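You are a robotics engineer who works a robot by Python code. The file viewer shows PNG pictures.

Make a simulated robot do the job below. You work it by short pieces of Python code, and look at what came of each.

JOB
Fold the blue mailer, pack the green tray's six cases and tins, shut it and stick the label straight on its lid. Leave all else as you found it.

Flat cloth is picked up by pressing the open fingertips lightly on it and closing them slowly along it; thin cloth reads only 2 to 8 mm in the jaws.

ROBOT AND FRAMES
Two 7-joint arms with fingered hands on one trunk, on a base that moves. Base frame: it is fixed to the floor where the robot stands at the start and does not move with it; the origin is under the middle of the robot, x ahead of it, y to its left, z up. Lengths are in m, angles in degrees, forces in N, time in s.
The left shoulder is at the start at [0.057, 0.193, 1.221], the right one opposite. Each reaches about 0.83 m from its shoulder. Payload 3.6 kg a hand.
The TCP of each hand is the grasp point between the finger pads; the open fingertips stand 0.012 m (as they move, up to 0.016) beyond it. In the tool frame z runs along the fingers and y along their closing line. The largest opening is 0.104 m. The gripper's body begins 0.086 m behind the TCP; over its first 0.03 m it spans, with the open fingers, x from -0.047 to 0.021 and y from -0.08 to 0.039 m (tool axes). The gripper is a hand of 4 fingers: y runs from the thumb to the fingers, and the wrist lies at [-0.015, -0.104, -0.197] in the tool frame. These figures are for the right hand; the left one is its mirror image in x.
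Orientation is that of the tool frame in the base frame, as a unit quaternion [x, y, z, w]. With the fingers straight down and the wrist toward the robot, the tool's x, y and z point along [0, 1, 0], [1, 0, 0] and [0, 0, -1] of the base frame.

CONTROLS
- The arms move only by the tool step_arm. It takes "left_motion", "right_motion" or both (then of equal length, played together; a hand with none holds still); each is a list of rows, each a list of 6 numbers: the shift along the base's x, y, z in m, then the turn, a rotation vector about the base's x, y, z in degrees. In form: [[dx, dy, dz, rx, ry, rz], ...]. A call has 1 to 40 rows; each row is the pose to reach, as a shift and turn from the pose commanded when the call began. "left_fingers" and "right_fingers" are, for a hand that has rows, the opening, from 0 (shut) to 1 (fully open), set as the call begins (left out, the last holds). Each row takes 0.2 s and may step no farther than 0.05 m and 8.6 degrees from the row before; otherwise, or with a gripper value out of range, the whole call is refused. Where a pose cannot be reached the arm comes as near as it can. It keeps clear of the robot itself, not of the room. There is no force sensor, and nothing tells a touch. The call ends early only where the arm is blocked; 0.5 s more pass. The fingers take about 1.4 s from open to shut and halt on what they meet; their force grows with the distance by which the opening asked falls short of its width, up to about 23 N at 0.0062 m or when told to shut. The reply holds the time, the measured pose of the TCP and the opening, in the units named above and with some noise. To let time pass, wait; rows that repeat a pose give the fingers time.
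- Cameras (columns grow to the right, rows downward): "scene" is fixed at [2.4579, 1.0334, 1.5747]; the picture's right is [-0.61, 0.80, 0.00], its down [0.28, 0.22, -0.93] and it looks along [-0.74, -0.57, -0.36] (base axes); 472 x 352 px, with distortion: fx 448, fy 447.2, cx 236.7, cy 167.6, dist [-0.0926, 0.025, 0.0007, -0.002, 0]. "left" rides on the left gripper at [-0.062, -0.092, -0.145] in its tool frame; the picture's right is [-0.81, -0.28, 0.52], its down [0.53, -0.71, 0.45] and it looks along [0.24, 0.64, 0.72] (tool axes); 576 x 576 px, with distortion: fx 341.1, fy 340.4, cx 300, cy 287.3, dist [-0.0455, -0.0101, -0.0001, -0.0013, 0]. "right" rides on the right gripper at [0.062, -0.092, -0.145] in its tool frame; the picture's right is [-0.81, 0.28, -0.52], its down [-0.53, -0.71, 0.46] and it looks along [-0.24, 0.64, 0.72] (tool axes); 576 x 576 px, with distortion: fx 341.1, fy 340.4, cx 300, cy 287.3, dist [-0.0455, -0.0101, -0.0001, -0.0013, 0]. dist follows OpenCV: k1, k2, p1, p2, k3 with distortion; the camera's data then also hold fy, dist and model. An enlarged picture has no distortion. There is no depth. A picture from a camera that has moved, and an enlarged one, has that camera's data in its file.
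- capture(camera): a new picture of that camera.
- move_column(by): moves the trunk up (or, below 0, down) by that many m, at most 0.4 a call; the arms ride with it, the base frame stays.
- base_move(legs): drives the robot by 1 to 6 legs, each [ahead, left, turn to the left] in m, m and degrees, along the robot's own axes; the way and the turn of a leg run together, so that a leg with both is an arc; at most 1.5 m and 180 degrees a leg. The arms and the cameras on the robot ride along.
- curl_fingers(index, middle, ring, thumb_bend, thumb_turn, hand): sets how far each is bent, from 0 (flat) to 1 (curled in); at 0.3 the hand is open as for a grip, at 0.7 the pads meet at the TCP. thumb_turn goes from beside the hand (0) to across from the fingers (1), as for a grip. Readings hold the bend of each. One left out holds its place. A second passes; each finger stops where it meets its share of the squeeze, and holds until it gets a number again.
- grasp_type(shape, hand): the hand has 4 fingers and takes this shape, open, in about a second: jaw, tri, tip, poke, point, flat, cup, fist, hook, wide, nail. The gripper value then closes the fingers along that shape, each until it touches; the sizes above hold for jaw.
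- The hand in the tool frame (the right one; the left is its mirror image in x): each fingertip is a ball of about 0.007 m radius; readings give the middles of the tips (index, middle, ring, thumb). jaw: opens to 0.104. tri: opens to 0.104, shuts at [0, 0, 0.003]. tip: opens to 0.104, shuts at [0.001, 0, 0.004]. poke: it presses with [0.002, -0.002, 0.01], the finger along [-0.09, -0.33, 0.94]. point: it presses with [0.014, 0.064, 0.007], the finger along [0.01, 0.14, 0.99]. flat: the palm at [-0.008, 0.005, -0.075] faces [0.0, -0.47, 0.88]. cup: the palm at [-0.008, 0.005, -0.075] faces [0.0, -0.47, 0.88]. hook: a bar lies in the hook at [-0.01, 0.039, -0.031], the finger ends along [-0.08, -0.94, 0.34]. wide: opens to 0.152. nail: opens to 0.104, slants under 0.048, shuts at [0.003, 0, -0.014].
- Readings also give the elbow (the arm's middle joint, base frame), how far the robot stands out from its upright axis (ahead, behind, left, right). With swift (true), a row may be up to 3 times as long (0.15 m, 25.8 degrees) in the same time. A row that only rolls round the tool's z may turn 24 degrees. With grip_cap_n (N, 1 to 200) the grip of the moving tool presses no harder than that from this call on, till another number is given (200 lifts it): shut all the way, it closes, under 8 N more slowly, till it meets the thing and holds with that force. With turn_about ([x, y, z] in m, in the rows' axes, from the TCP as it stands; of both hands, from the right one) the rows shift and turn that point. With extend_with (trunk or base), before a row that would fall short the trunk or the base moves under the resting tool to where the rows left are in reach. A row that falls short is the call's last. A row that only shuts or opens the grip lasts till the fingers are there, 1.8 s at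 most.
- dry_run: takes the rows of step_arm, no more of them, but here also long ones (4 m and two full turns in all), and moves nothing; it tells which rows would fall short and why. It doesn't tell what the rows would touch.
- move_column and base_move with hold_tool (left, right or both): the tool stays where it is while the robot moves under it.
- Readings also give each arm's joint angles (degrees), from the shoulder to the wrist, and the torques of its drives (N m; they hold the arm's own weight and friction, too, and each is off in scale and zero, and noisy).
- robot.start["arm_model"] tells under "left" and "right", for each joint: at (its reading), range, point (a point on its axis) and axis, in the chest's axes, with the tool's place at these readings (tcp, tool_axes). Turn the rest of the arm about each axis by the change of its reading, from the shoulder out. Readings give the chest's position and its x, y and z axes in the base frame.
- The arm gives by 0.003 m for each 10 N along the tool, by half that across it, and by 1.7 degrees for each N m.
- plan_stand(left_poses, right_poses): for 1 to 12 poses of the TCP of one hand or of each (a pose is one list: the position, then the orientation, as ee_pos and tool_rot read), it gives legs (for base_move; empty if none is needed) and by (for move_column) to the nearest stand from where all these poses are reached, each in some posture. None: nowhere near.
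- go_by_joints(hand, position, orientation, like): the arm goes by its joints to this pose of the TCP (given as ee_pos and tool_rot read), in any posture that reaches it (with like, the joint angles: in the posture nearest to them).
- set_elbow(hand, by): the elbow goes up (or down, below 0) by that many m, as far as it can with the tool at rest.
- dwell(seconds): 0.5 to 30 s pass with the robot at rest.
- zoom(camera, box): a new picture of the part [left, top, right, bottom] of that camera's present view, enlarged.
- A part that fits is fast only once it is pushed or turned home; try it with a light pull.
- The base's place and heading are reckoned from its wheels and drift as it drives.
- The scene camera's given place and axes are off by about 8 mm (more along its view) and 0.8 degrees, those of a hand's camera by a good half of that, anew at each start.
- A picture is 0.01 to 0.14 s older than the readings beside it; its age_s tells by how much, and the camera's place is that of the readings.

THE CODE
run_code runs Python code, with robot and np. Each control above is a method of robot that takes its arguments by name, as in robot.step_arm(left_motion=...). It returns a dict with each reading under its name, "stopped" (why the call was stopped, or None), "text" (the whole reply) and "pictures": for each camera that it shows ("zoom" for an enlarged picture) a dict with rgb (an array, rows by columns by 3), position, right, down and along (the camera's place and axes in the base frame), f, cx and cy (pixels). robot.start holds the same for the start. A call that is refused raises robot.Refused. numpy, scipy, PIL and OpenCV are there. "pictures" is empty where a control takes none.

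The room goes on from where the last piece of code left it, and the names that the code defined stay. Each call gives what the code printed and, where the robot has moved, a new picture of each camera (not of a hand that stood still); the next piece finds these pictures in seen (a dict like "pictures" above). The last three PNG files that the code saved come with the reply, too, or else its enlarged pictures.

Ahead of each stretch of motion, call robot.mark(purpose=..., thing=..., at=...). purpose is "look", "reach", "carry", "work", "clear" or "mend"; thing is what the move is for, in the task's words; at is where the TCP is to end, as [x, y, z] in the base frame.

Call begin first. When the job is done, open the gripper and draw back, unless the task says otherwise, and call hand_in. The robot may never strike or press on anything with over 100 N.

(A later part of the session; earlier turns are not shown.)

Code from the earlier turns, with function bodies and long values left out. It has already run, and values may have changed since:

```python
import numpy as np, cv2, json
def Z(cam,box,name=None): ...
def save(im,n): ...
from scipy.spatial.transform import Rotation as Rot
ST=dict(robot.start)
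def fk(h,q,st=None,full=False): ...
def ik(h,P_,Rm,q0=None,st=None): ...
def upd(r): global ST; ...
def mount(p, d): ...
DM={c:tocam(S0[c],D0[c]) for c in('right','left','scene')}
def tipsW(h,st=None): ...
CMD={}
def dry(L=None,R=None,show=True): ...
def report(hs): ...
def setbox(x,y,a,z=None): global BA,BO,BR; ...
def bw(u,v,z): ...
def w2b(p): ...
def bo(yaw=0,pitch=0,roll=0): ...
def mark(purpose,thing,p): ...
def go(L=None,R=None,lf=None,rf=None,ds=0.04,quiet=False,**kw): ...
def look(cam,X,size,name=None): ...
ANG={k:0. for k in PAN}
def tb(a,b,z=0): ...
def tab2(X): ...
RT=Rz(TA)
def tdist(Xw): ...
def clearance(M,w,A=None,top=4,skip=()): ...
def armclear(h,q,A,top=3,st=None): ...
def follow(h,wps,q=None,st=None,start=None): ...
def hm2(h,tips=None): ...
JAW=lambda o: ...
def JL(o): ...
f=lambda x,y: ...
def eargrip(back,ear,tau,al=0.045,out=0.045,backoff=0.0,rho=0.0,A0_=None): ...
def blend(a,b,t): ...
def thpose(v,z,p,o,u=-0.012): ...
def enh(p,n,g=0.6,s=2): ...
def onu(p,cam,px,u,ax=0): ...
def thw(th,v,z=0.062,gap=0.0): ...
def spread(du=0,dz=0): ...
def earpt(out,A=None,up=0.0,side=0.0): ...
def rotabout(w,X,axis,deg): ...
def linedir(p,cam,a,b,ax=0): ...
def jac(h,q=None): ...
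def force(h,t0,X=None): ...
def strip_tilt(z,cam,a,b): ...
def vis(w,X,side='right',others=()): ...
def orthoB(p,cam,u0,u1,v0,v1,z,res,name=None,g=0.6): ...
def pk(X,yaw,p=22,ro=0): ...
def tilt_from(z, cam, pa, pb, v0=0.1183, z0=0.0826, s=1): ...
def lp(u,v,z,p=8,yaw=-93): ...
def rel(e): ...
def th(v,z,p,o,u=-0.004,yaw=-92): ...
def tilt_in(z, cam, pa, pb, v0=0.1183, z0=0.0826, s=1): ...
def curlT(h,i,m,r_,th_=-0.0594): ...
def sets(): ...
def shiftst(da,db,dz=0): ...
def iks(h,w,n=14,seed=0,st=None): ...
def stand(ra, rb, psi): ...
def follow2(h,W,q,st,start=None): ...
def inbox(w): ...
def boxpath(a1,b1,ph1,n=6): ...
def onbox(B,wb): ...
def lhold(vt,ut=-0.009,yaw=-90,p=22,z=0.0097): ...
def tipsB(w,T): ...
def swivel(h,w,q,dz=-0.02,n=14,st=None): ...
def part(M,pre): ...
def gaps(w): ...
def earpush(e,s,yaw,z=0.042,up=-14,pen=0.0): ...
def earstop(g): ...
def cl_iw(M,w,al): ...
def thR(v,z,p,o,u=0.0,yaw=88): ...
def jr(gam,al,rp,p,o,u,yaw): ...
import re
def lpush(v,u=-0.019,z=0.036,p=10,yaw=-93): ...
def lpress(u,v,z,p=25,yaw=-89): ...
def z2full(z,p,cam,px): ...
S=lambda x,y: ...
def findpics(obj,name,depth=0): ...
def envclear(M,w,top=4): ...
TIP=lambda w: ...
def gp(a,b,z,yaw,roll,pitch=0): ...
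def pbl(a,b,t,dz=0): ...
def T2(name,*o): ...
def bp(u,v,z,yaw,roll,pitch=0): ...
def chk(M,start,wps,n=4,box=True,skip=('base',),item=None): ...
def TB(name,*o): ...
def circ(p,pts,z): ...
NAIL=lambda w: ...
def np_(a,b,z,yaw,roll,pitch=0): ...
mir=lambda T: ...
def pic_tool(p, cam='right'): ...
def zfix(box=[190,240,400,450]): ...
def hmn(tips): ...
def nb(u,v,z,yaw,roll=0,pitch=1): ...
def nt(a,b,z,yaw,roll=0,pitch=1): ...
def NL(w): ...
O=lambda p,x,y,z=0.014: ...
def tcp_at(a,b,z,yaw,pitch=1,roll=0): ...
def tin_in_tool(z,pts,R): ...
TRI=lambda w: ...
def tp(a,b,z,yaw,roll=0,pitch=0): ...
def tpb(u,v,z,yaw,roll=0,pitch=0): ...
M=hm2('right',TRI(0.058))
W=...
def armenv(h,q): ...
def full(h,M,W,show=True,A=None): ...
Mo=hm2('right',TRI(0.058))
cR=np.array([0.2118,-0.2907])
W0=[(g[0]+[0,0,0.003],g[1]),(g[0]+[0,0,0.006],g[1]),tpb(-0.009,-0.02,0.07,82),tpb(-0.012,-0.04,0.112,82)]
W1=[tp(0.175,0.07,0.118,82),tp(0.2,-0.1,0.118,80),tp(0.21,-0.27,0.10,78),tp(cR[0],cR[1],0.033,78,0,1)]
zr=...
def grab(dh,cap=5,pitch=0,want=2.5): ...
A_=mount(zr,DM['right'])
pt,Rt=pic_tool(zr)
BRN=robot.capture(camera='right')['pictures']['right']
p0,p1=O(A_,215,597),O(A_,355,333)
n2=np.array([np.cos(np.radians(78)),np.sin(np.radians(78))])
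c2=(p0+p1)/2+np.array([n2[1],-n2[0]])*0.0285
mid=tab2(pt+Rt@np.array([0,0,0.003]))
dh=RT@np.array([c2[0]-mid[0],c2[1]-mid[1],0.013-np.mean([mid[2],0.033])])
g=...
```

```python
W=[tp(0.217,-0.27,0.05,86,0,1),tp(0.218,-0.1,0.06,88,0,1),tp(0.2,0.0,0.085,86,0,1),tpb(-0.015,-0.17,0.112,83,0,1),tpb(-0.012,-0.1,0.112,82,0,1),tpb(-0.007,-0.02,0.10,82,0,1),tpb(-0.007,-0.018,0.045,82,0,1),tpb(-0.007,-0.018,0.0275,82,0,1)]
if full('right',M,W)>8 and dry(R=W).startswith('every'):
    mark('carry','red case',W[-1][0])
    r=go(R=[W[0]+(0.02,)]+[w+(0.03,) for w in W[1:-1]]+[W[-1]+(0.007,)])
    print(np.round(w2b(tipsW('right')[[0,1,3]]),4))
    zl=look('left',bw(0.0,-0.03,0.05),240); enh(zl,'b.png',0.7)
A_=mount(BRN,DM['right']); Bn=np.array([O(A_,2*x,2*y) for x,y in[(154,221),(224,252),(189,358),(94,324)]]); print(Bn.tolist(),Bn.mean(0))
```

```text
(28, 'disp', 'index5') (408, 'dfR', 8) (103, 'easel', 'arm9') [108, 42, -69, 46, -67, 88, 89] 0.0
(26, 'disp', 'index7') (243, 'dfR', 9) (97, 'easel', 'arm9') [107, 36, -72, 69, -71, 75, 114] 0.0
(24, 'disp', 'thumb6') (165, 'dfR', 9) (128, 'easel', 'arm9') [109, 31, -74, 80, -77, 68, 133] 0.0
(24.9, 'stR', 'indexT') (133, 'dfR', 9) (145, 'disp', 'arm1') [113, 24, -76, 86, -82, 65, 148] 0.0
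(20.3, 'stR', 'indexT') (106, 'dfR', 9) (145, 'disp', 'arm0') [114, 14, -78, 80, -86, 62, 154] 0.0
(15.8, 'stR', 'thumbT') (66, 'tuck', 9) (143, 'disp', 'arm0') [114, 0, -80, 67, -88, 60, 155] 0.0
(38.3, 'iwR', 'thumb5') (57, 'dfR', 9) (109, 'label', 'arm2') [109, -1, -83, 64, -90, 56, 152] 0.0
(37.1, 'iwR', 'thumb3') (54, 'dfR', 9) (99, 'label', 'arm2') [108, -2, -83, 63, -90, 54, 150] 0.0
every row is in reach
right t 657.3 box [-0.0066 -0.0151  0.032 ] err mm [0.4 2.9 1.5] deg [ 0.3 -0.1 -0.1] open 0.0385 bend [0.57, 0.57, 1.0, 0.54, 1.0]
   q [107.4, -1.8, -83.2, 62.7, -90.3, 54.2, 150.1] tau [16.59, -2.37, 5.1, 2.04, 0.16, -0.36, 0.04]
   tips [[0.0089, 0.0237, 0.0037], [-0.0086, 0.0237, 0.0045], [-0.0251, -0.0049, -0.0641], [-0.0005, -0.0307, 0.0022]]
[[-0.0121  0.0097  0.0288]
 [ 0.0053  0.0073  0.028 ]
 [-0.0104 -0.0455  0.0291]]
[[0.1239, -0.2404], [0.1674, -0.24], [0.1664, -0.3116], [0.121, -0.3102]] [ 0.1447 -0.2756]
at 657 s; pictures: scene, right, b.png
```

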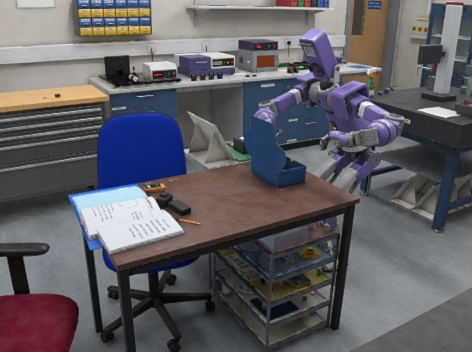

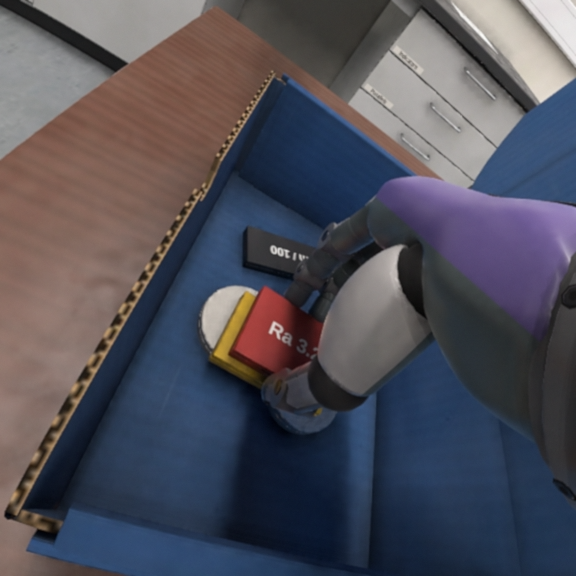

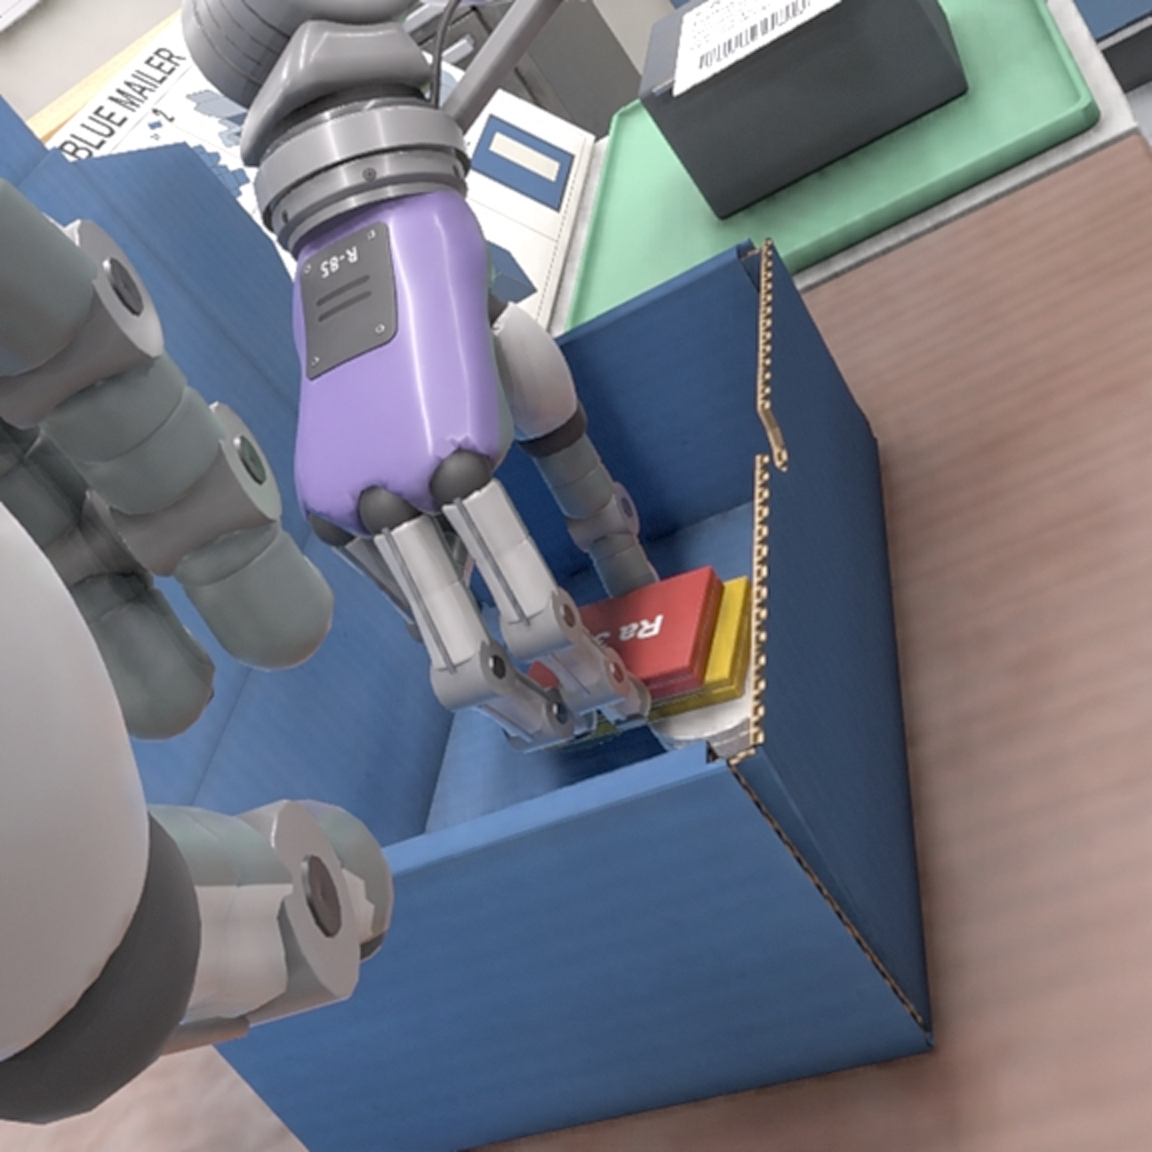

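```python
def yz(y,z):
    y=np.array(y,float); z=np.array(z,float); z/=np.linalg.norm(z); y=y-z*(y@z); y/=np.linalg.norm(y); return BR@np.array([np.cross(y,z),y,z]).T
tests={'brown':('right',tp(0.1447,-0.2756,0.012,0)),'brown15':('right',tp(0.1447,-0.2756,0.012,15)),
 'R anchor':('right',(bw(0.088,-0.093,0.215),yz((1,0,0),(0,1,-0.45)))),'R poke':('right',(bw(-0.01,-0.12,0.17),yz((1,0,0),(0,1,-0.15)))),
 'R poke50':('right',(bw(-0.02,-0.12,0.125),yz((1,0,0.3),(0,1,-0.3)))),
 'R tuck':('right',(bw(-0.08,0.03,0.115),bo(45,60))),
 'L tuck':('left',(bw(0.04,0.08,0.29),yz((1,0,0),(0,-1,-0.1)))),'L tuck2':('left',(bw(-0.0,0.08,0.2),yz((1,0,0.8),(0,-1,-0.1)))),
 'L C':('left',(bw(0.07,0.105,0.18),yz((0.92,-0.39,0),(-0.39,-0.92,-0.1)))),'L C50':('left',(bw(0.0,0.105,0.135),yz((0.59,-0.39,0.7),(-0.25,-0.92,-0.36))))}
for n,(h,w) in tests.items():
    print(n)
    for q in iks(h,w,12)[:5]: print('     ',np.round(q).astype(int).tolist(),np.round(tab2(fk(h,q,None,full=True)[2][3]),2))
print(ST['left_joint angles'],ST['right_joint angles'])
```

```text
brown
      [59, 65, -33, 112, 48, -61, 34] [-0.22 -0.41  0.21]
      [46, 33, 3, 112, 34, -85, 5] [-0.22 -0.3   0.08]
      [97, 74, -80, 112, -130, 49, -133] [-0.21 -0.42  0.28]
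      [-28, 116, 31, 112, -134, 32, -110] [-0.16 -0.41  0.38]
      [62, 67, -37, 112, -132, 60, -145] [-0.22 -0.41  0.22]
brown15
      [72, 71, -49, 107, 64, -49, 15] [-0.22 -0.42  0.25]
      [54, 62, -24, 107, 60, -60, 8] [-0.23 -0.4   0.19]
      [-21, 121, 19, 107, -120, 14, -131] [-0.15 -0.4   0.4 ]
      [57, 4, 28, 107, 20, -103, -39] [-0.15 -0.17  0.05]
      [104, 75, -87, 107, -114, 40, -158] [-0.21 -0.43  0.29]
R anchor
      [104, 23, -69, 86, 66, -30, 79] [-0.01 -0.24  0.24]
      [102, 22, -65, 86, -114, 33, -103] [-0.01 -0.24  0.23]
      [80, 1, -25, 86, 49, -60, 53] [-0.05 -0.13  0.13]
R poke
      [73, 30, -51, 108, 55, -24, 80] [-0.11 -0.28  0.12]
      [53, 3, -18, 108, 57, -54, 48] [-0.16 -0.14  0.04]
      [70, 28, -47, 108, -123, 26, -105] [-0.12 -0.27  0.11]
      [120, 36, -113, 108, -54, -22, -139] [-0.03 -0.31  0.3 ]
R poke50
      [78, 35, -66, 104, 57, -7, 64] [-0.1  -0.3   0.14]
      [53, 13, -27, 104, 70, -39, 25] [-0.17 -0.19  0.05]
      [77, 35, -64, 104, -119, 8, -121] [-0.11 -0.3   0.14]
      [106, 38, -102, 104, -72, -18, -149] [-0.05 -0.31  0.24]
R tuck
      [56, 6, -63, 108, -32, -24, 51] [-0.16 -0.14  0.04]
      [47, 1, -54, 108, -13, -19, 23] [-0.2  -0.11  0.03]
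      [39, -6, -46, 108, 13, -19, -13] [-0.24 -0.07  0.02]
L tuck
      [61, 40, 19, 91, 100, -74, 39] [-0.11  0.45  0.13]
      [2, 122, -3, 91, -124, -54, -45] [-0.13  0.52  0.45]
      [59, 46, 14, 91, -73, 68, -142] [-0.13  0.48  0.15]
      [1, 113, 6, 91, 42, 47, 143] [-0.14  0.54  0.42]
      [156, 11, 133, 91, -67, -109, -50] [0.01 0.32 0.47]
L tuck2
      [75, 75, -63, 81, 26, 63, 107] [-0.16  0.55  0.26]
      [52, 26, 28, 81, 119, -81, -18] [-0.14  0.4   0.08]
      [45, 58, -9, 81, -10, 60, 132] [-0.18  0.52  0.17]
      [87, 76, -78, 81, -149, -65, -76] [-0.15  0.55  0.27]
L C
      [111, 41, -124, 12, -148, -101, -23] [-0.    0.43  0.26]
      [100, 37, -3, 12, 100, -105, -13] [-0.    0.42  0.25]
      [106, 42, -80, 12, -7, 100, 162] [-0.    0.43  0.25]
      [108, 31, 100, 11, -9, -112, -20] [-0.    0.42  0.25]
      [-64, 143, 3, 15, -99, -105, -27] [-0.    0.43  0.26]
L C50
      [88, 57, -68, 43, 0, 95, 110] [-0.08  0.49  0.22]
      [72, 40, 0, 43, 128, -104, -51] [-0.08  0.45  0.16]
      [108, 57, -115, 43, -152, -98, -81] [-0.06  0.49  0.26]
      [-59, 131, 28, 43, -126, -105, -90] [-0.03  0.47  0.29]
[14.6, 83.4, 24.3, 71.2, -27.1, 90.1, 91.3] [107.4, -1.8, -83.2, 62.7, -90.3, 54.2, 150.1]
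at 657 s; pictures: none, as the robot has not moved
```

```python
cB=np.array([0.1447,-0.2756]); g=CMD['right']; Mo=hm2('right',TRI(0.06))
W0=[(g[0]+[0,0,0.003],g[1]),(g[0]+[0,0,0.006],g[1]),tpb(-0.009,-0.02,0.075,82),tpb(-0.014,-0.04,0.115,82)]
for nm,W1,goal in[('A',[tp(0.15,0.05,0.13,80,-8),tp(0.13,-0.12,0.17,72,-28)],tp(0.135,-0.28,0.14,5,0,10)),
                  ('B',[tp(0.15,0.05,0.13,80,-8),tp(0.14,-0.17,0.19,62,-35)],tp(0.135,-0.28,0.14,5,0,15)),
                  ('C',[tp(0.15,0.05,0.13,80,0),tp(0.11,-0.2,0.14,72,0)],tp(0.135,-0.28,0.13,5,0,0))]:
    q0=follow('right',W0+W1)[-1][0]; qN,e_,a_=ik('right',goal[0],goal[1],[70,55,-35,112,45,-65,20]); print(nm,np.round(q0).astype(int).tolist(),np.round(qN).astype(int).tolist(),round(e_,1))
    pts=[];worst=(999,)
    for t in np.linspace(0,1,13):
        q=q0+(qN-q0)*t; w=fk('right',q); pts.append(tab2(w[0])); worst=min(worst,envclear(Mo,w,1)[0],clearance(Mo,w,ANG,1,skip=('base',))[0],armenv('right',q))
    pts=np.array(pts); print('   ',np.round(pts[::2],2).tolist(),'len',round(np.linalg.norm(np.diff(pts,axis=0),axis=1).sum(),2),worst)
```

```text
A [116, 68, -75, 128, -102, 54, 158] [65, 82, -28, 123, 61, -55, 34] 0.0
    [[0.13, -0.12, 0.17], [0.11, -0.05, 0.21], [0.13, -0.04, 0.29], [0.17, -0.1, 0.33], [0.21, -0.18, 0.31], [0.2, -0.25, 0.23], [0.13, -0.28, 0.14]] len 0.56 (77, 'label', 'indexT')
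B [117, 73, -75, 131, -112, 55, 166] [65, 87, -34, 125, 55, -45, 41] 0.0
    [[0.14, -0.17, 0.19], [0.11, -0.1, 0.2], [0.11, -0.07, 0.26], [0.14, -0.1, 0.3], [0.18, -0.17, 0.29], [0.19, -0.24, 0.23], [0.13, -0.28, 0.14]] len 0.5 (81, 'disp', 'thumbT')
C [109, 69, -69, 103, -68, 71, 134] [70, 70, -26, 117, 65, -74, 26] 0.0
    [[0.11, -0.2, 0.14], [0.15, -0.12, 0.22], [0.21, -0.12, 0.31], [0.25, -0.18, 0.34], [0.27, -0.25, 0.3], [0.23, -0.28, 0.21], [0.14, -0.28, 0.13]] len 0.63 (51, 'label', 'middleT')
at 657 s; pictures: none, as the robot has not moved
```

```python
W1=[tp(0.15,0.05,0.13,80,-8),tp(0.13,-0.12,0.17,72,-28)]; goal=tp(0.135,-0.285,0.15,5,0,10)
if full('right',Mo,W0+W1)>8 and dry(R=W0+W1).startswith('every'):
    mark('clear','red case',W0[-1][0])
    r=go(R=W0[:2]+[W0[2]+(0.025,),W0[3]],rf=0.52,quiet=True)
    mark('reach','brown case',tb(cB[0],cB[1],0.016))
    r=go(R=W1)
    q0=np.array(ST['right_joint angles']); qN,e_,a_=ik('right',goal[0],goal[1],[62,72,-25,120,55,-62,25]); worst=(999,)
    for t in np.linspace(0,1,13):
        q=q0+(qN-q0)*t; w=fk('right',q); worst=min(worst,envclear(Mo,w,1)[0],clearance(Mo,w,ANG,1,skip=('base',))[0],armenv('right',q))
    print(np.round(qN),worst)
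    if worst[0]>40:
        r=upd(robot.go_by_joints(hand='right',position=[float(a) for a in goal[0]],orientation=[float(a) for a in Rot.from_matrix(goal[1]).as_quat()],like=[float(a) for a in qN]))
        print(r.get('stopped'),[l for l in r['text'].split('\n') if not re.match(r'^(time|left_|right_|robot x|stands out|chest |left joints allow|right joints allow)',l)])
        CMD['right']=goal; report(['right'])
    zl=look('left',bw(0.0,-0.03,0.05),240); enh(zl,'b.png',0.7)
```

```text
(36.9, 'iwR', 'thumb3') (54, 'dfR', 9) (101, 'label', 'arm2') [108, -2, -83, 63, -90, 55, 150] 0.0
(36.9, 'iwR', 'thumb3') (55, 'dfR', 9) (103, 'label', 'arm2') [108, -2, -83, 63, -90, 55, 151] 0.0
(37.3, 'iwR', 'thumb5') (64, 'tuck', 9) (130, 'label', 'arm2') [112, -1, -82, 66, -89, 59, 154] 0.0
(36.1, 'iwR', 'thumb6') (79, 'tuck', 9) (152, 'disp', 'arm0') [116, 3, -80, 72, -87, 62, 157] 0.0
(26.2, 'stR', 'thumbT') (195, 'dfR', 9) (169, 'disp', 'arm3') [116, 34, -79, 105, -92, 60, 162] 0.0
(61, 'label', 'thumbT') (357, 'dfR', 9) (216, 'disp', 'arm8') [116, 68, -75, 128, -102, 54, 158] 0.0
every row is in reach
right t 661.9 box [-0.0666 -0.3634  0.1688] err mm [ 1.3  4.5 -3.8] deg [0.  0.  0.2] open 0.0544 bend [0.49, 0.49, 0.95, 0.48, 1.0]
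   q [118.4, 67.2, -77.6, 128.0, -101.9, 53.7, 158.7] tau [12.26, 0.57, 7.06, -0.51, -0.15, -0.67, -0.02]
   tips [[0.0082, 0.0342, 0.0035], [-0.0099, 0.0341, 0.004], [-0.0253, -0.0074, -0.056], [-0.0001, -0.0353, 0.003]]
[ 60.  81. -20. 123.  63. -58.  31.] (74, 'label', 'indexT')
None ['trunk travel left (down, up): [-0.298, 0.238]']
right t 665.8 box [-0.0662 -0.534   0.1522] err mm [-0.4 -0.5 -0.8] deg [-0.1 -0.2 -0.3] open 0.0544 bend [0.49, 0.49, 0.95, 0.48, 1.0]
   q [60.1, 81.5, -20.5, 122.8, 63.2, -56.9, 32.0] tau [8.8, 9.74, 7.17, 0.82, -0.49, 0.81, 0.05]
   tips [[0.0082, 0.0342, 0.0035], [-0.0099, 0.0341, 0.004], [-0.0253, -0.0074, -0.056], [-0.0001, -0.0353, 0.003]]
at 666 s; pictures: scene, right, b.png
```

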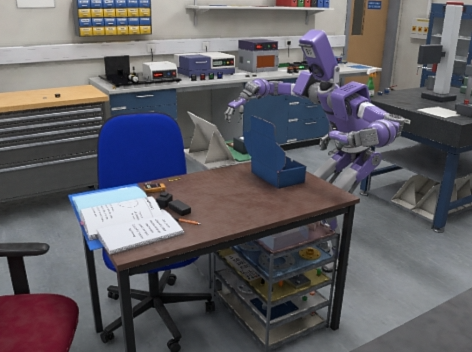

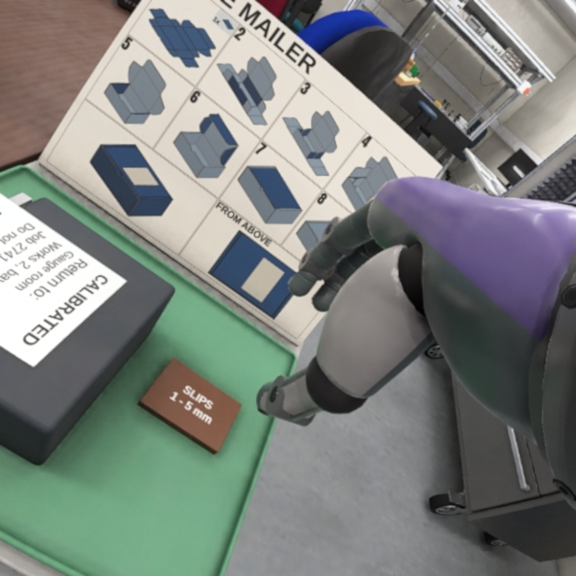

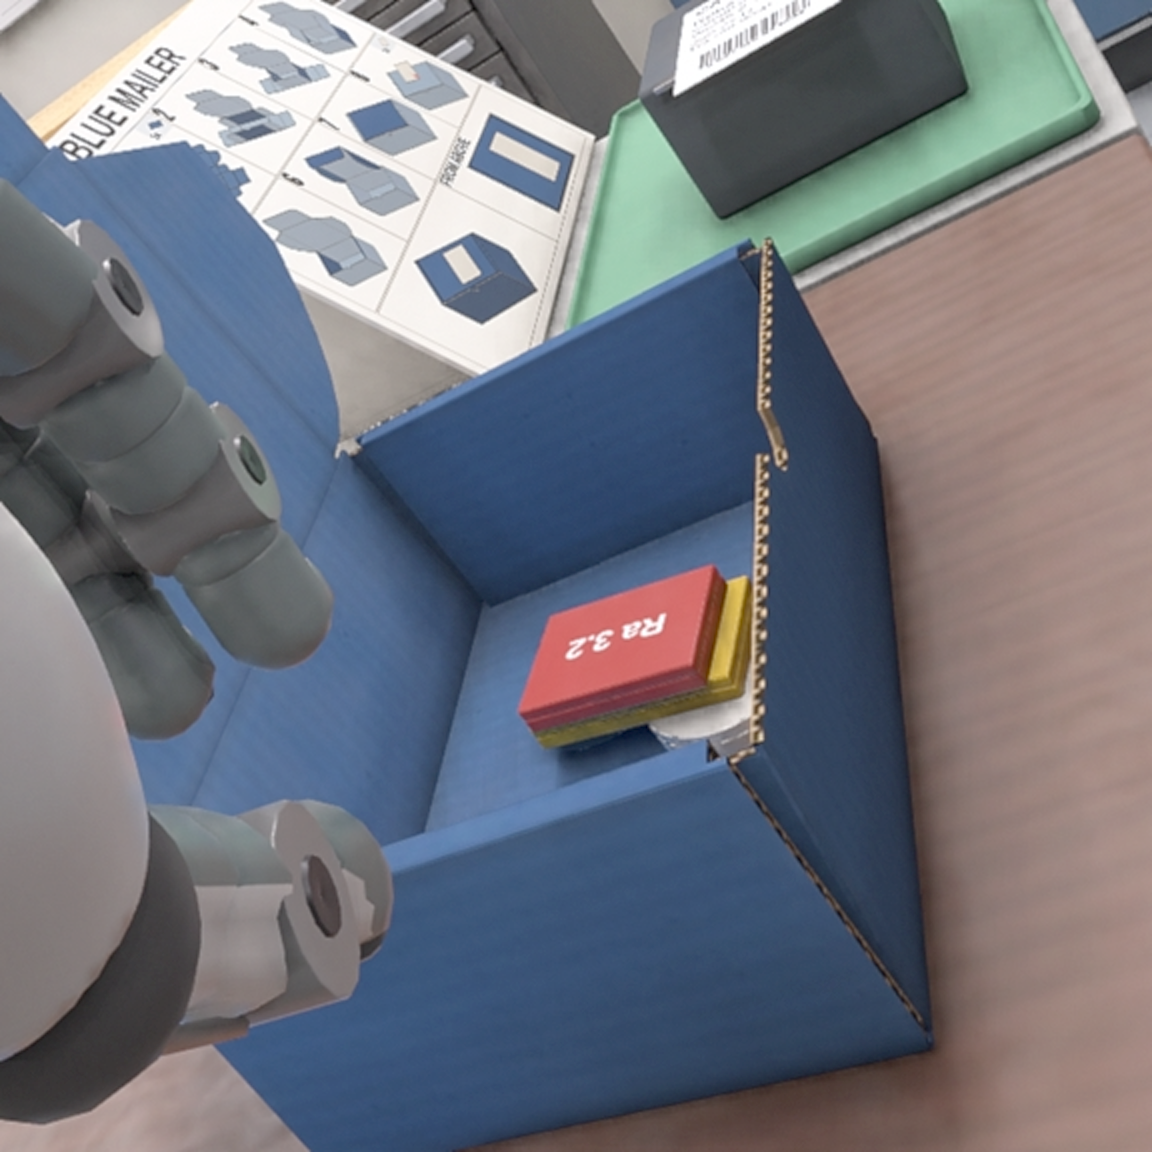

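```python
pr=robot.capture(camera='right')['pictures']['right']; A_=mount(pr,DM['right'])
zc1=Z('right',[190,190,350,350]); enh(zc1,'a.png',1.0)
zc2=look('left',tb(0.31,-0.24,0.08),96); enh(zc2,'b.png',1.0)
zc3=Z('right',[80,90,260,270]); enh(zc3,'c.png',1.0)
Bn=np.array([O(A_,2*x,2*y) for x,y in[(173,357),(241,403),(218,451),(139,401)]]); print(Bn.tolist(),Bn.mean(0))
```

```text
[[0.1668, -0.2389], [0.1654, -0.3092], [0.1201, -0.3087], [0.1212, -0.2379]] [ 0.1434 -0.2737]
at 666 s; pictures: a.png, b.png, c.png
```

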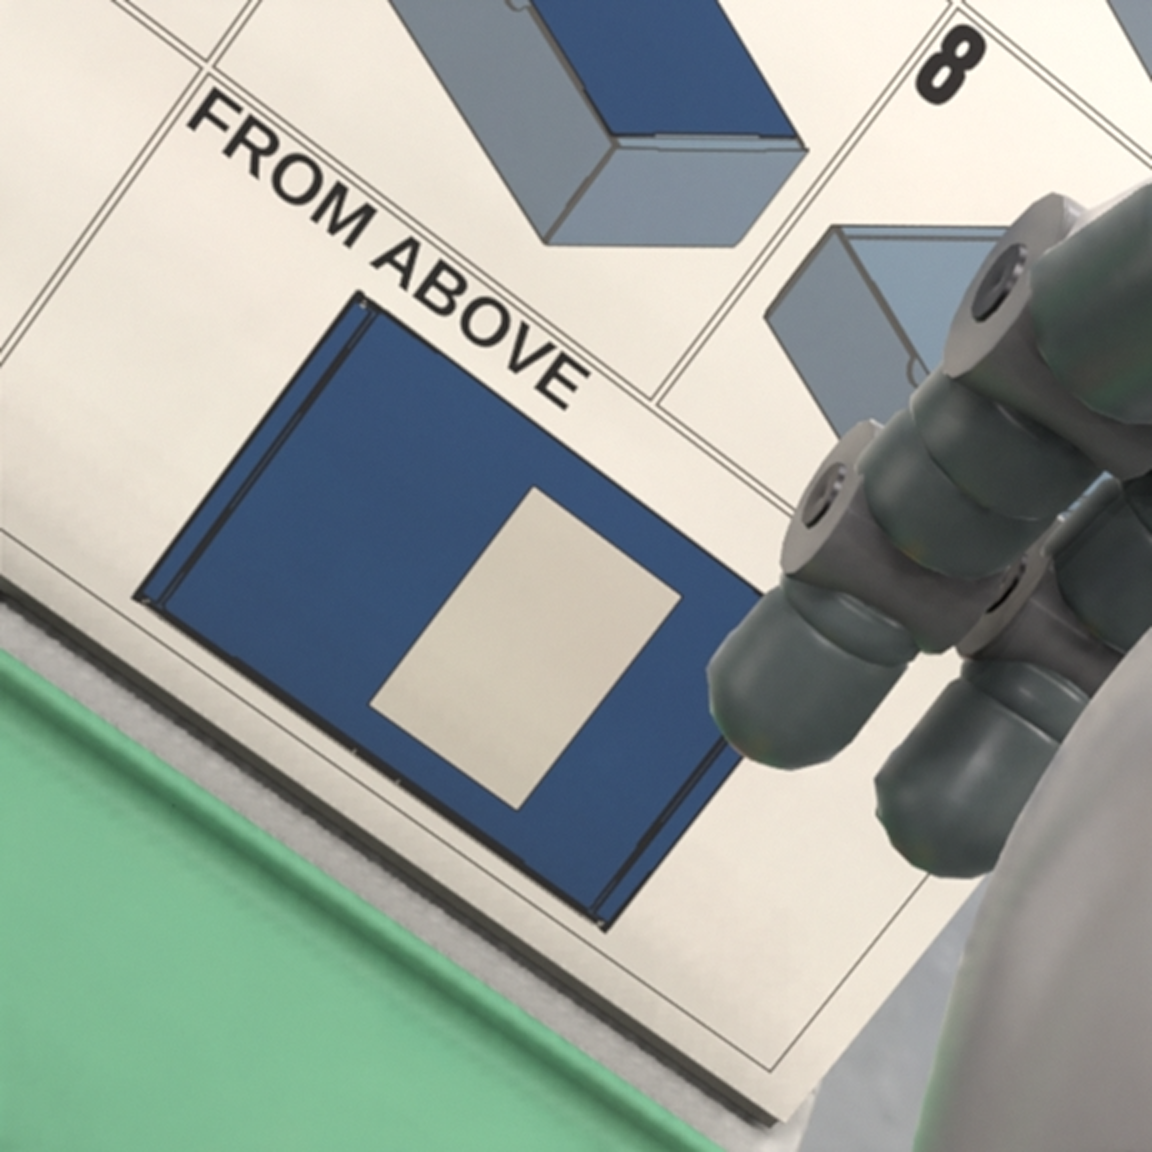

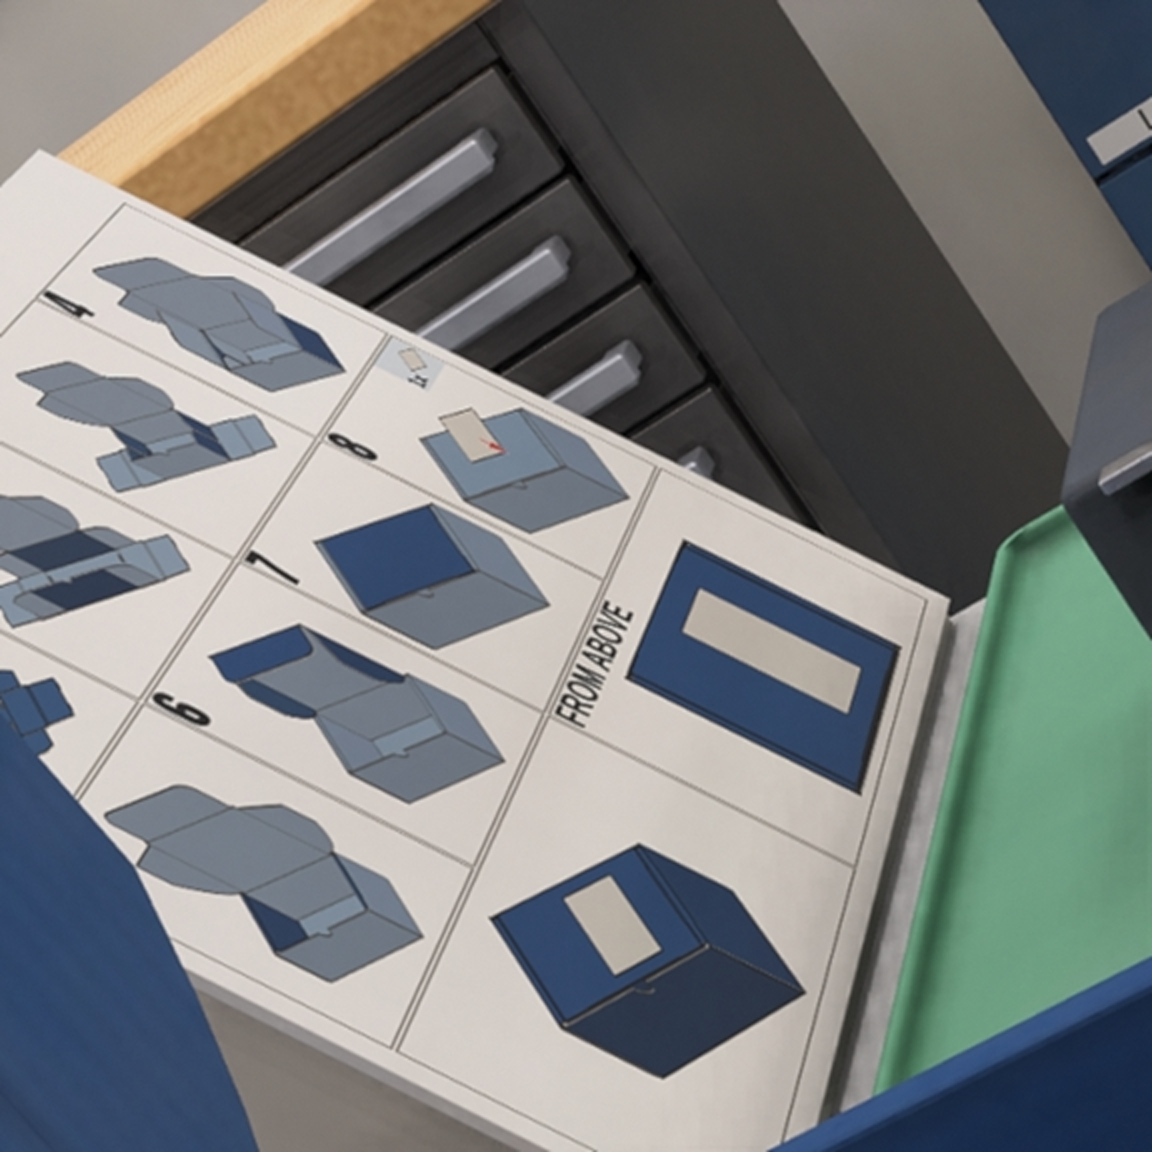

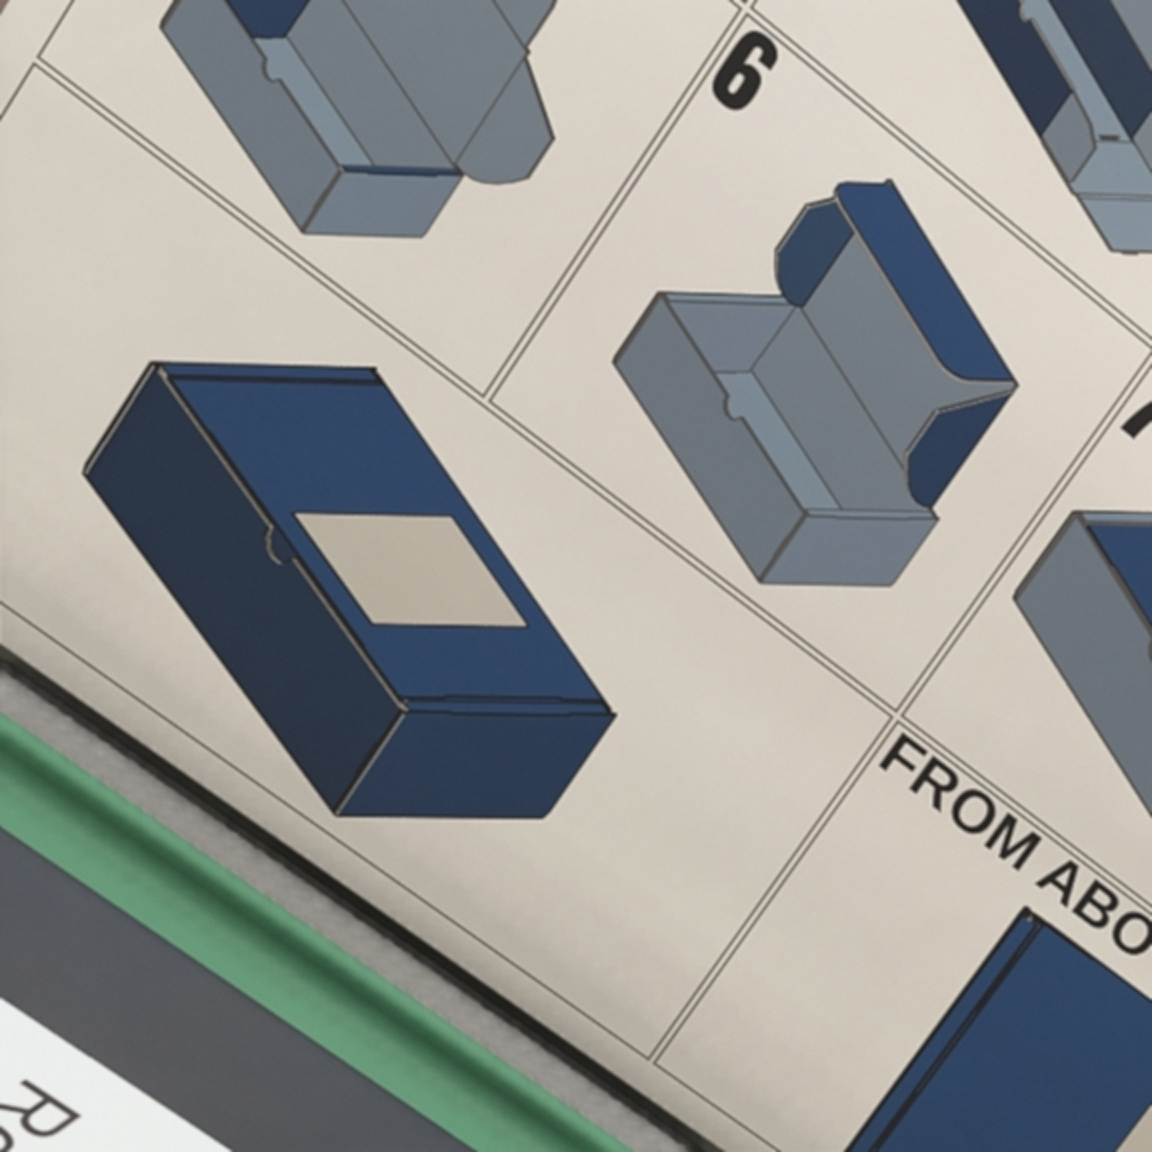

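```python
H,_=cv2.findHomography(np.float32([(684,540),(901,647),(861,793),(626,678)]),np.float32([(0.078,-0.12),(-0.078,-0.12),(-0.078,0.12),(0.078,0.12)]))
print(np.round(cv2.perspectiveTransform(np.float32([[(699,589),(861,668),(849,714),(682,633)]]),H)[0],4).tolist())
H,_=cv2.findHomography(np.float32([(359,291),(133,598),(604,931),(534,487),(681,596)][:3]+[(845,655)]),np.float32([(0.078,0.12),(-0.078,0.12),(-0.078,-0.12),(0.078,-0.12)]))
print(np.round(cv2.perspectiveTransform(np.float32([[(534,487),(681,596),(518,810),(370,705)]]),H)[0],4).tolist())
cB=np.array([0.144,-0.2745]); W=[tp(0.142,-0.277,0.085,0,0,2),tp(cB[0],cB[1],0.033,-1,0,1)]
if full('right',hm2('right',TRI(0.058)),W)>8 and dry(R=W+[tp(cB[0],cB[1],0.011,-1,0,1)]).startswith('every'):
    r=go(R=[W[0]+(0.03,),W[1]+(0.02,)])
    print(np.round([tab2(x) for x in tipsW('right')[[0,1,3]]],4))
    zr=zfix([170,220,430,480]); enh(zr,'a.png',0.9)
```

```text
[[0.05730000138282776, -0.05640000104904175], [-0.05660000070929527, -0.057500001043081284], [-0.057500001043081284, 0.018699999898672104], [0.05700000002980232, 0.020099999383091927]]
[[0.05730000138282776, 0.02019999921321869], [0.05739999935030937, -0.05310000106692314], [-0.05620000138878822, -0.05810000002384186], [-0.05640000104904175, 0.017400000244379044]]
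(49, 'disp', 'indexT') (403, 'dfR', 9) (159, 'disp', 'arm9') [64, 69, -28, 118, 55, -68, 34] 0.0
(44, 'disp', 'thumb2') (390, 'dfR', 9) (111, 'disp', 'arm9') [60, 66, -31, 115, 48, -64, 36] 0.0
every row is in reach
right t 668.0 box [-0.0561 -0.5231  0.0368] err mm [-0.  -0.   0.8] deg [ 0.1 -0.1 -0.1] open 0.0544 bend [0.49, 0.49, 0.95, 0.48, 1.0]
   q [58.8, 66.3, -29.5, 115.2, 48.1, -64.0, 35.4] tau [11.13, 8.17, 7.09, 2.2, -0.34, 0.54, -0.04]
   tips [[0.0082, 0.0342, 0.0035], [-0.0099, 0.0341, 0.004], [-0.0253, -0.0074, -0.056], [-0.0001, -0.0353, 0.003]]
[[ 0.1783 -0.267   0.034 ]
 [ 0.1779 -0.2851  0.0335]
 [ 0.1087 -0.2739  0.0331]]
at 668 s; pictures: scene, right, a.png
```

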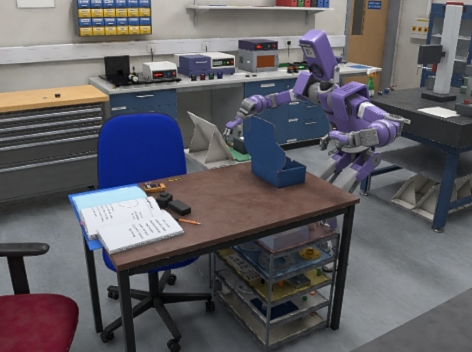

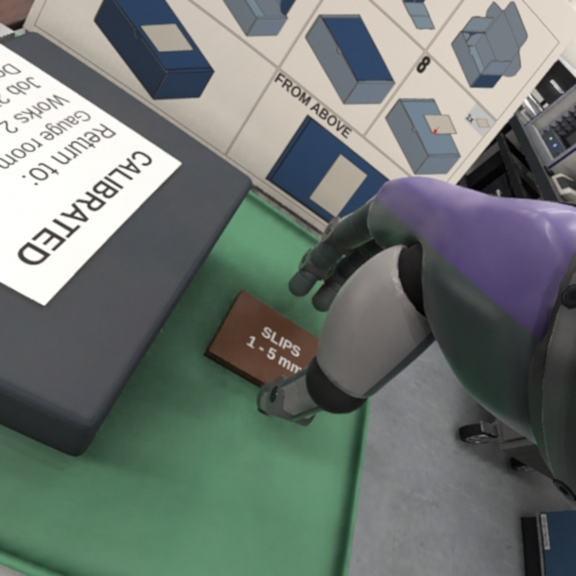

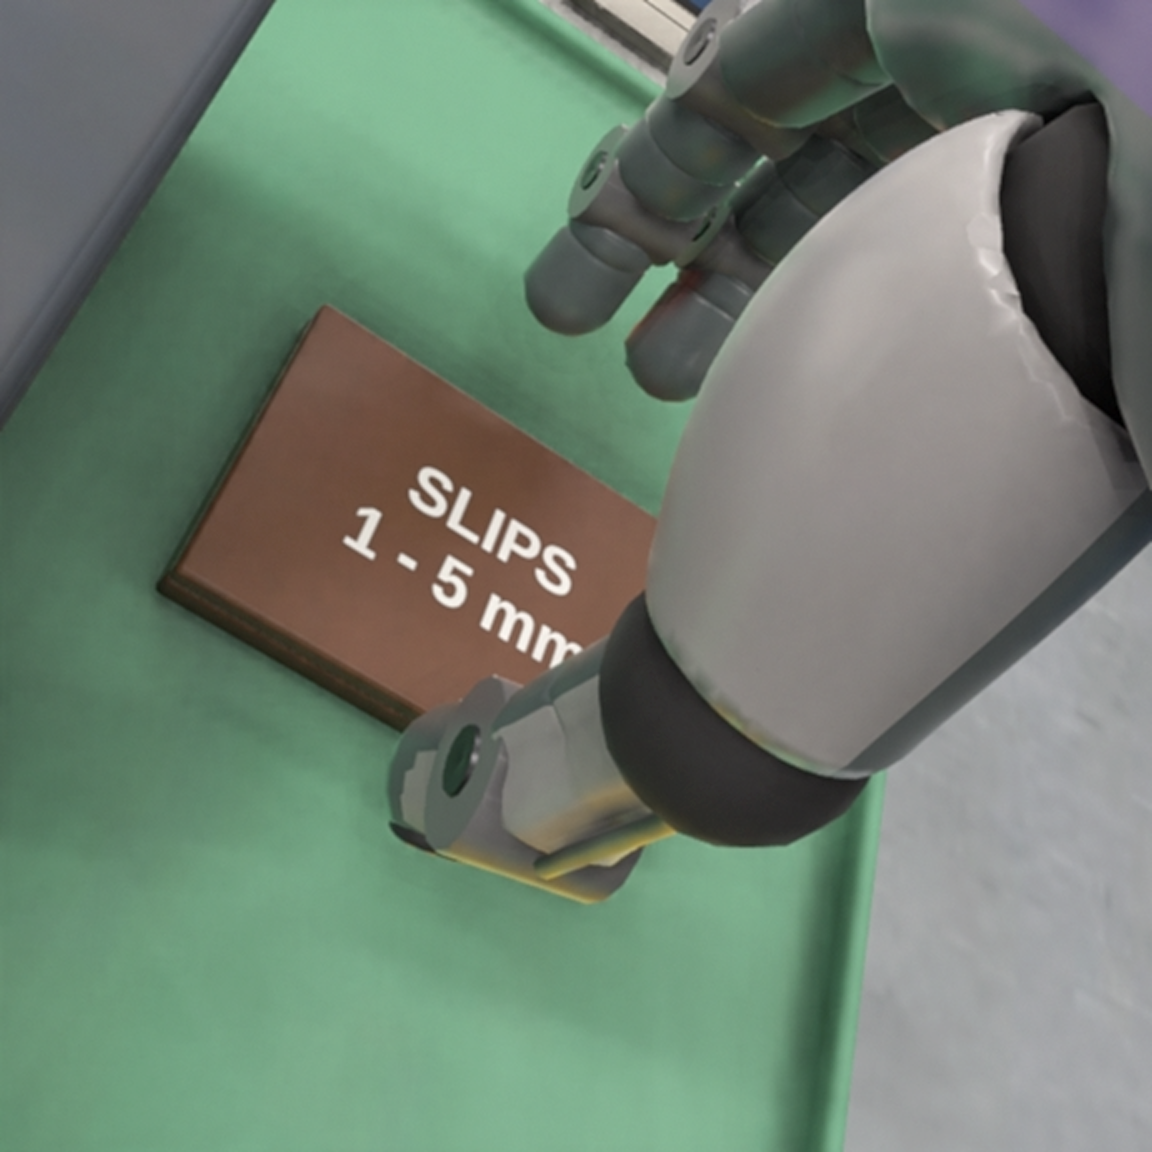

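```python
A_=mount(zr,DM['right']); pt,Rt=pic_tool(zr)
p0,p1=O(A_,172,569),O(A_,327,304); print(p0,p1,np.linalg.norm(p1-p0))
n2=np.array([np.cos(np.radians(-1)),np.sin(np.radians(-1))]); c2=(p0+p1)/2+np.array([n2[1],-n2[0]])*0.0353; print(c2)
mid=tab2(pt+Rt@np.array([0,0,0.003])); print(mid)
dh=RT@np.array([c2[0]-mid[0],c2[1]-mid[1],0.013-np.mean([mid[2],0.0335])]); print(RT.T@dh)
if np.linalg.norm(dh[:2])<0.005:
    r=grab(dh); za=zfix(); T_=ST['right_fingertips']
    if (T_[0][1]+T_[1][1])/2-T_[3][1]<0.058:
        mark('carry','brown case',bw(-0.006,-0.02,0.04))
        g=CMD['right']; r=go(R=[(g[0]+[0,0,0.002],g[1]),(g[0]+[0,0,0.026],g[1],0.008)])
    zb_=zfix(); save(np.hstack([za['rgb'],zb_['rgb']]),'a.png')
```

```text
[ 0.1218 -0.2388] [ 0.1677 -0.2409] 0.04594801410289675
[ 0.1441 -0.2751]
[ 0.144  -0.2752  0.0341]
[ 0.0002  0.0001 -0.0208]
down [-0.7  0.3 -3.3] [[0.1788, -0.2678, 0.0144], [0.1783, -0.2859, 0.0139], [0.1082, -0.2749, 0.0133]]
right t 670.7 box [-0.0559 -0.5238  0.0172] err mm [-0.  -0.8  1.5] deg [ 0.1 -0.1 -0.1] open 0.0395 bend [0.56, 0.56, 0.99, 0.52, 1.0]
   q [57.2, 65.0, -30.3, 113.7, 45.9, -62.0, 35.4] tau [9.61, 8.43, 6.19, 2.04, -0.43, 0.45, -0.04]
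   tips [[0.0088, 0.0251, 0.0042], [-0.0092, 0.0258, 0.0036], [-0.0249, -0.0066, -0.061], [-0.0005, -0.0316, 0.0032]]
shut [-1.7 -0.4 -1.7] [[0.1694, -0.2669, 0.0135], [0.1698, -0.2849, 0.0141], [0.1126, -0.2751, 0.0134]]
right t 672.0 box [-0.0565 -0.5232  0.0412] err mm [-0.6 -0.1 -0.5] deg [ 0.1 -0.1 -0.1] open 0.0395 bend [0.56, 0.56, 1.0, 0.52, 1.0]
   q [59.2, 66.2, -29.0, 115.5, 48.4, -64.9, 35.3] tau [10.97, 8.13, 7.2, 2.3, -0.44, 0.82, 0.02]
   tips [[0.0088, 0.0251, 0.0042], [-0.0092, 0.0258, 0.0036], [-0.0263, -0.0056, -0.0646], [-0.0005, -0.0316, 0.0032]]
at 672 s; pictures: scene, right, a.png
```

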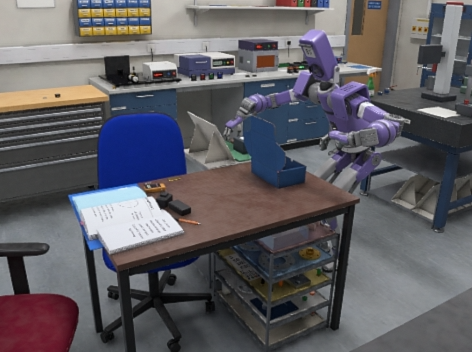

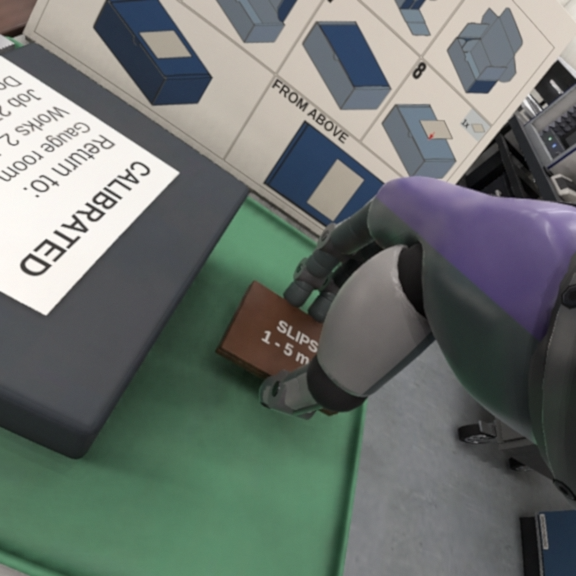

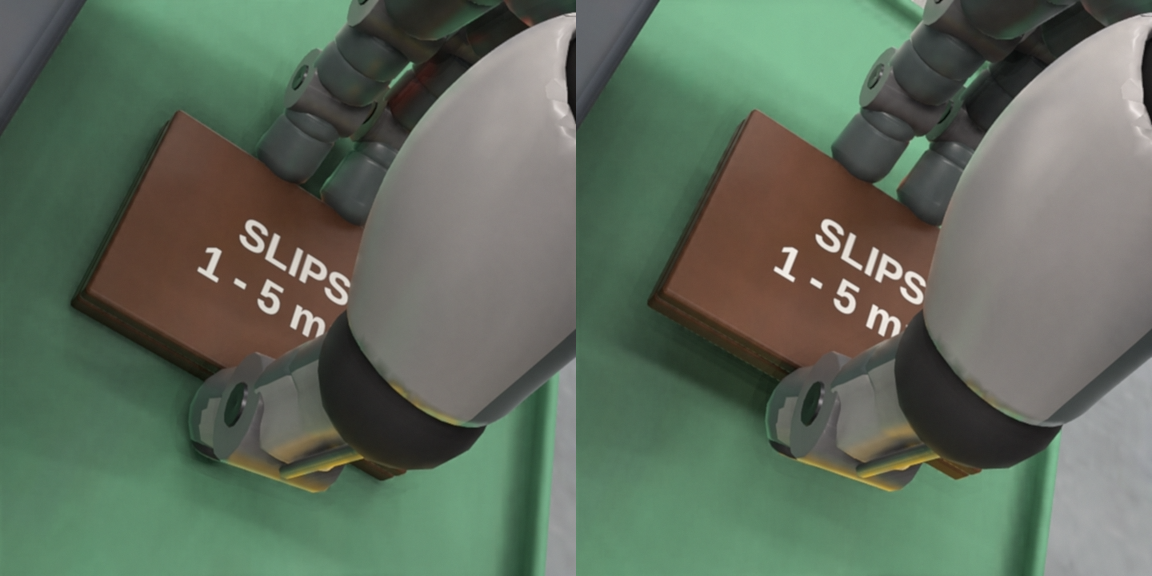

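```python
W=[tp(0.148,-0.275,0.085,8,0,1),tp(0.155,-0.25,0.112,18,0,1),tp(0.17,-0.06,0.115,48,0,1),tpb(-0.015,-0.14,0.112,70,0,1),tpb(-0.007,-0.022,0.10,80,0,1),tpb(-0.007,-0.017,0.052,80,0,1),tpb(-0.007,-0.017,0.0355,80,0,1)]
if full('right',M,W)>8 and dry(R=W).startswith('every'):
    mark('carry','brown case',W[-1][0])
    r=go(R=[W[0]+(0.02,)]+[w+(0.03,) for w in W[1:-1]]+[W[-1]+(0.007,)])
    print(np.round(w2b(tipsW('right')[[0,1,3]]),4))
    zl=look('left',bw(0.0,-0.03,0.05),240); enh(zl,'b.png',0.7)
```

```text
(43, 'disp', 'index7') (407, 'dfR', 9) (165, 'disp', 'arm9') [66, 68, -27, 114, 61, -67, 22] 0.0
(31, 'disp', 'indexT') (399, 'dfR', 9) (184, 'disp', 'arm8') [72, 64, -28, 112, 68, -72, 12] 0.0
(24, 'label', 'thumbT') (257, 'dfR', 9) (117, 'disp', 'arm4') [87, 39, -42, 109, 68, -80, 0] 0.0
(20.0, 'stR', 'middleT') (135, 'dfR', 9) (73, 'disp', 'arm0') [96, 14, -53, 92, 69, -80, -14] 0.0
(12.9, 'stR', 'thumbT') (70, 'tuck', 9) (86, 'disp', 'arm0') [101, -5, -57, 69, 69, -76, -25] 0.0
(39.0, 'iwR', 'thumb5') (62, 'dfR', 9) (70, 'disp', 'arm0') [96, -6, -60, 66, 67, -71, -28] 0.0
(38.5, 'iwR', 'thumb3') (59, 'dfR', 9) (66, 'disp', 'arm0') [95, -6, -60, 65, 67, -69, -29] 0.0
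every row is in reach
right t 677.7 box [-0.0075 -0.0169  0.0414] err mm [-0.5  0.2  2.9] deg [ 0.3 -0.3  0.1] open 0.0405 bend [0.56, 0.56, 1.0, 0.53, 1.0]
   q [103.5, -1.6, -75.3, 65.6, 80.5, -59.2, -25.9] tau [15.31, -1.27, 4.53, 2.45, -0.02, 0.23, 0.02]
   tips [[0.0088, 0.0251, 0.0042], [-0.0092, 0.0258, 0.0036], [-0.0263, -0.0056, -0.0646], [-0.0005, -0.0316, 0.0032]]
[[-0.0118  0.0095  0.0378]
 [ 0.006   0.007   0.0385]
 [-0.0125 -0.048   0.0374]]
at 678 s; pictures: scene, right, b.png
```

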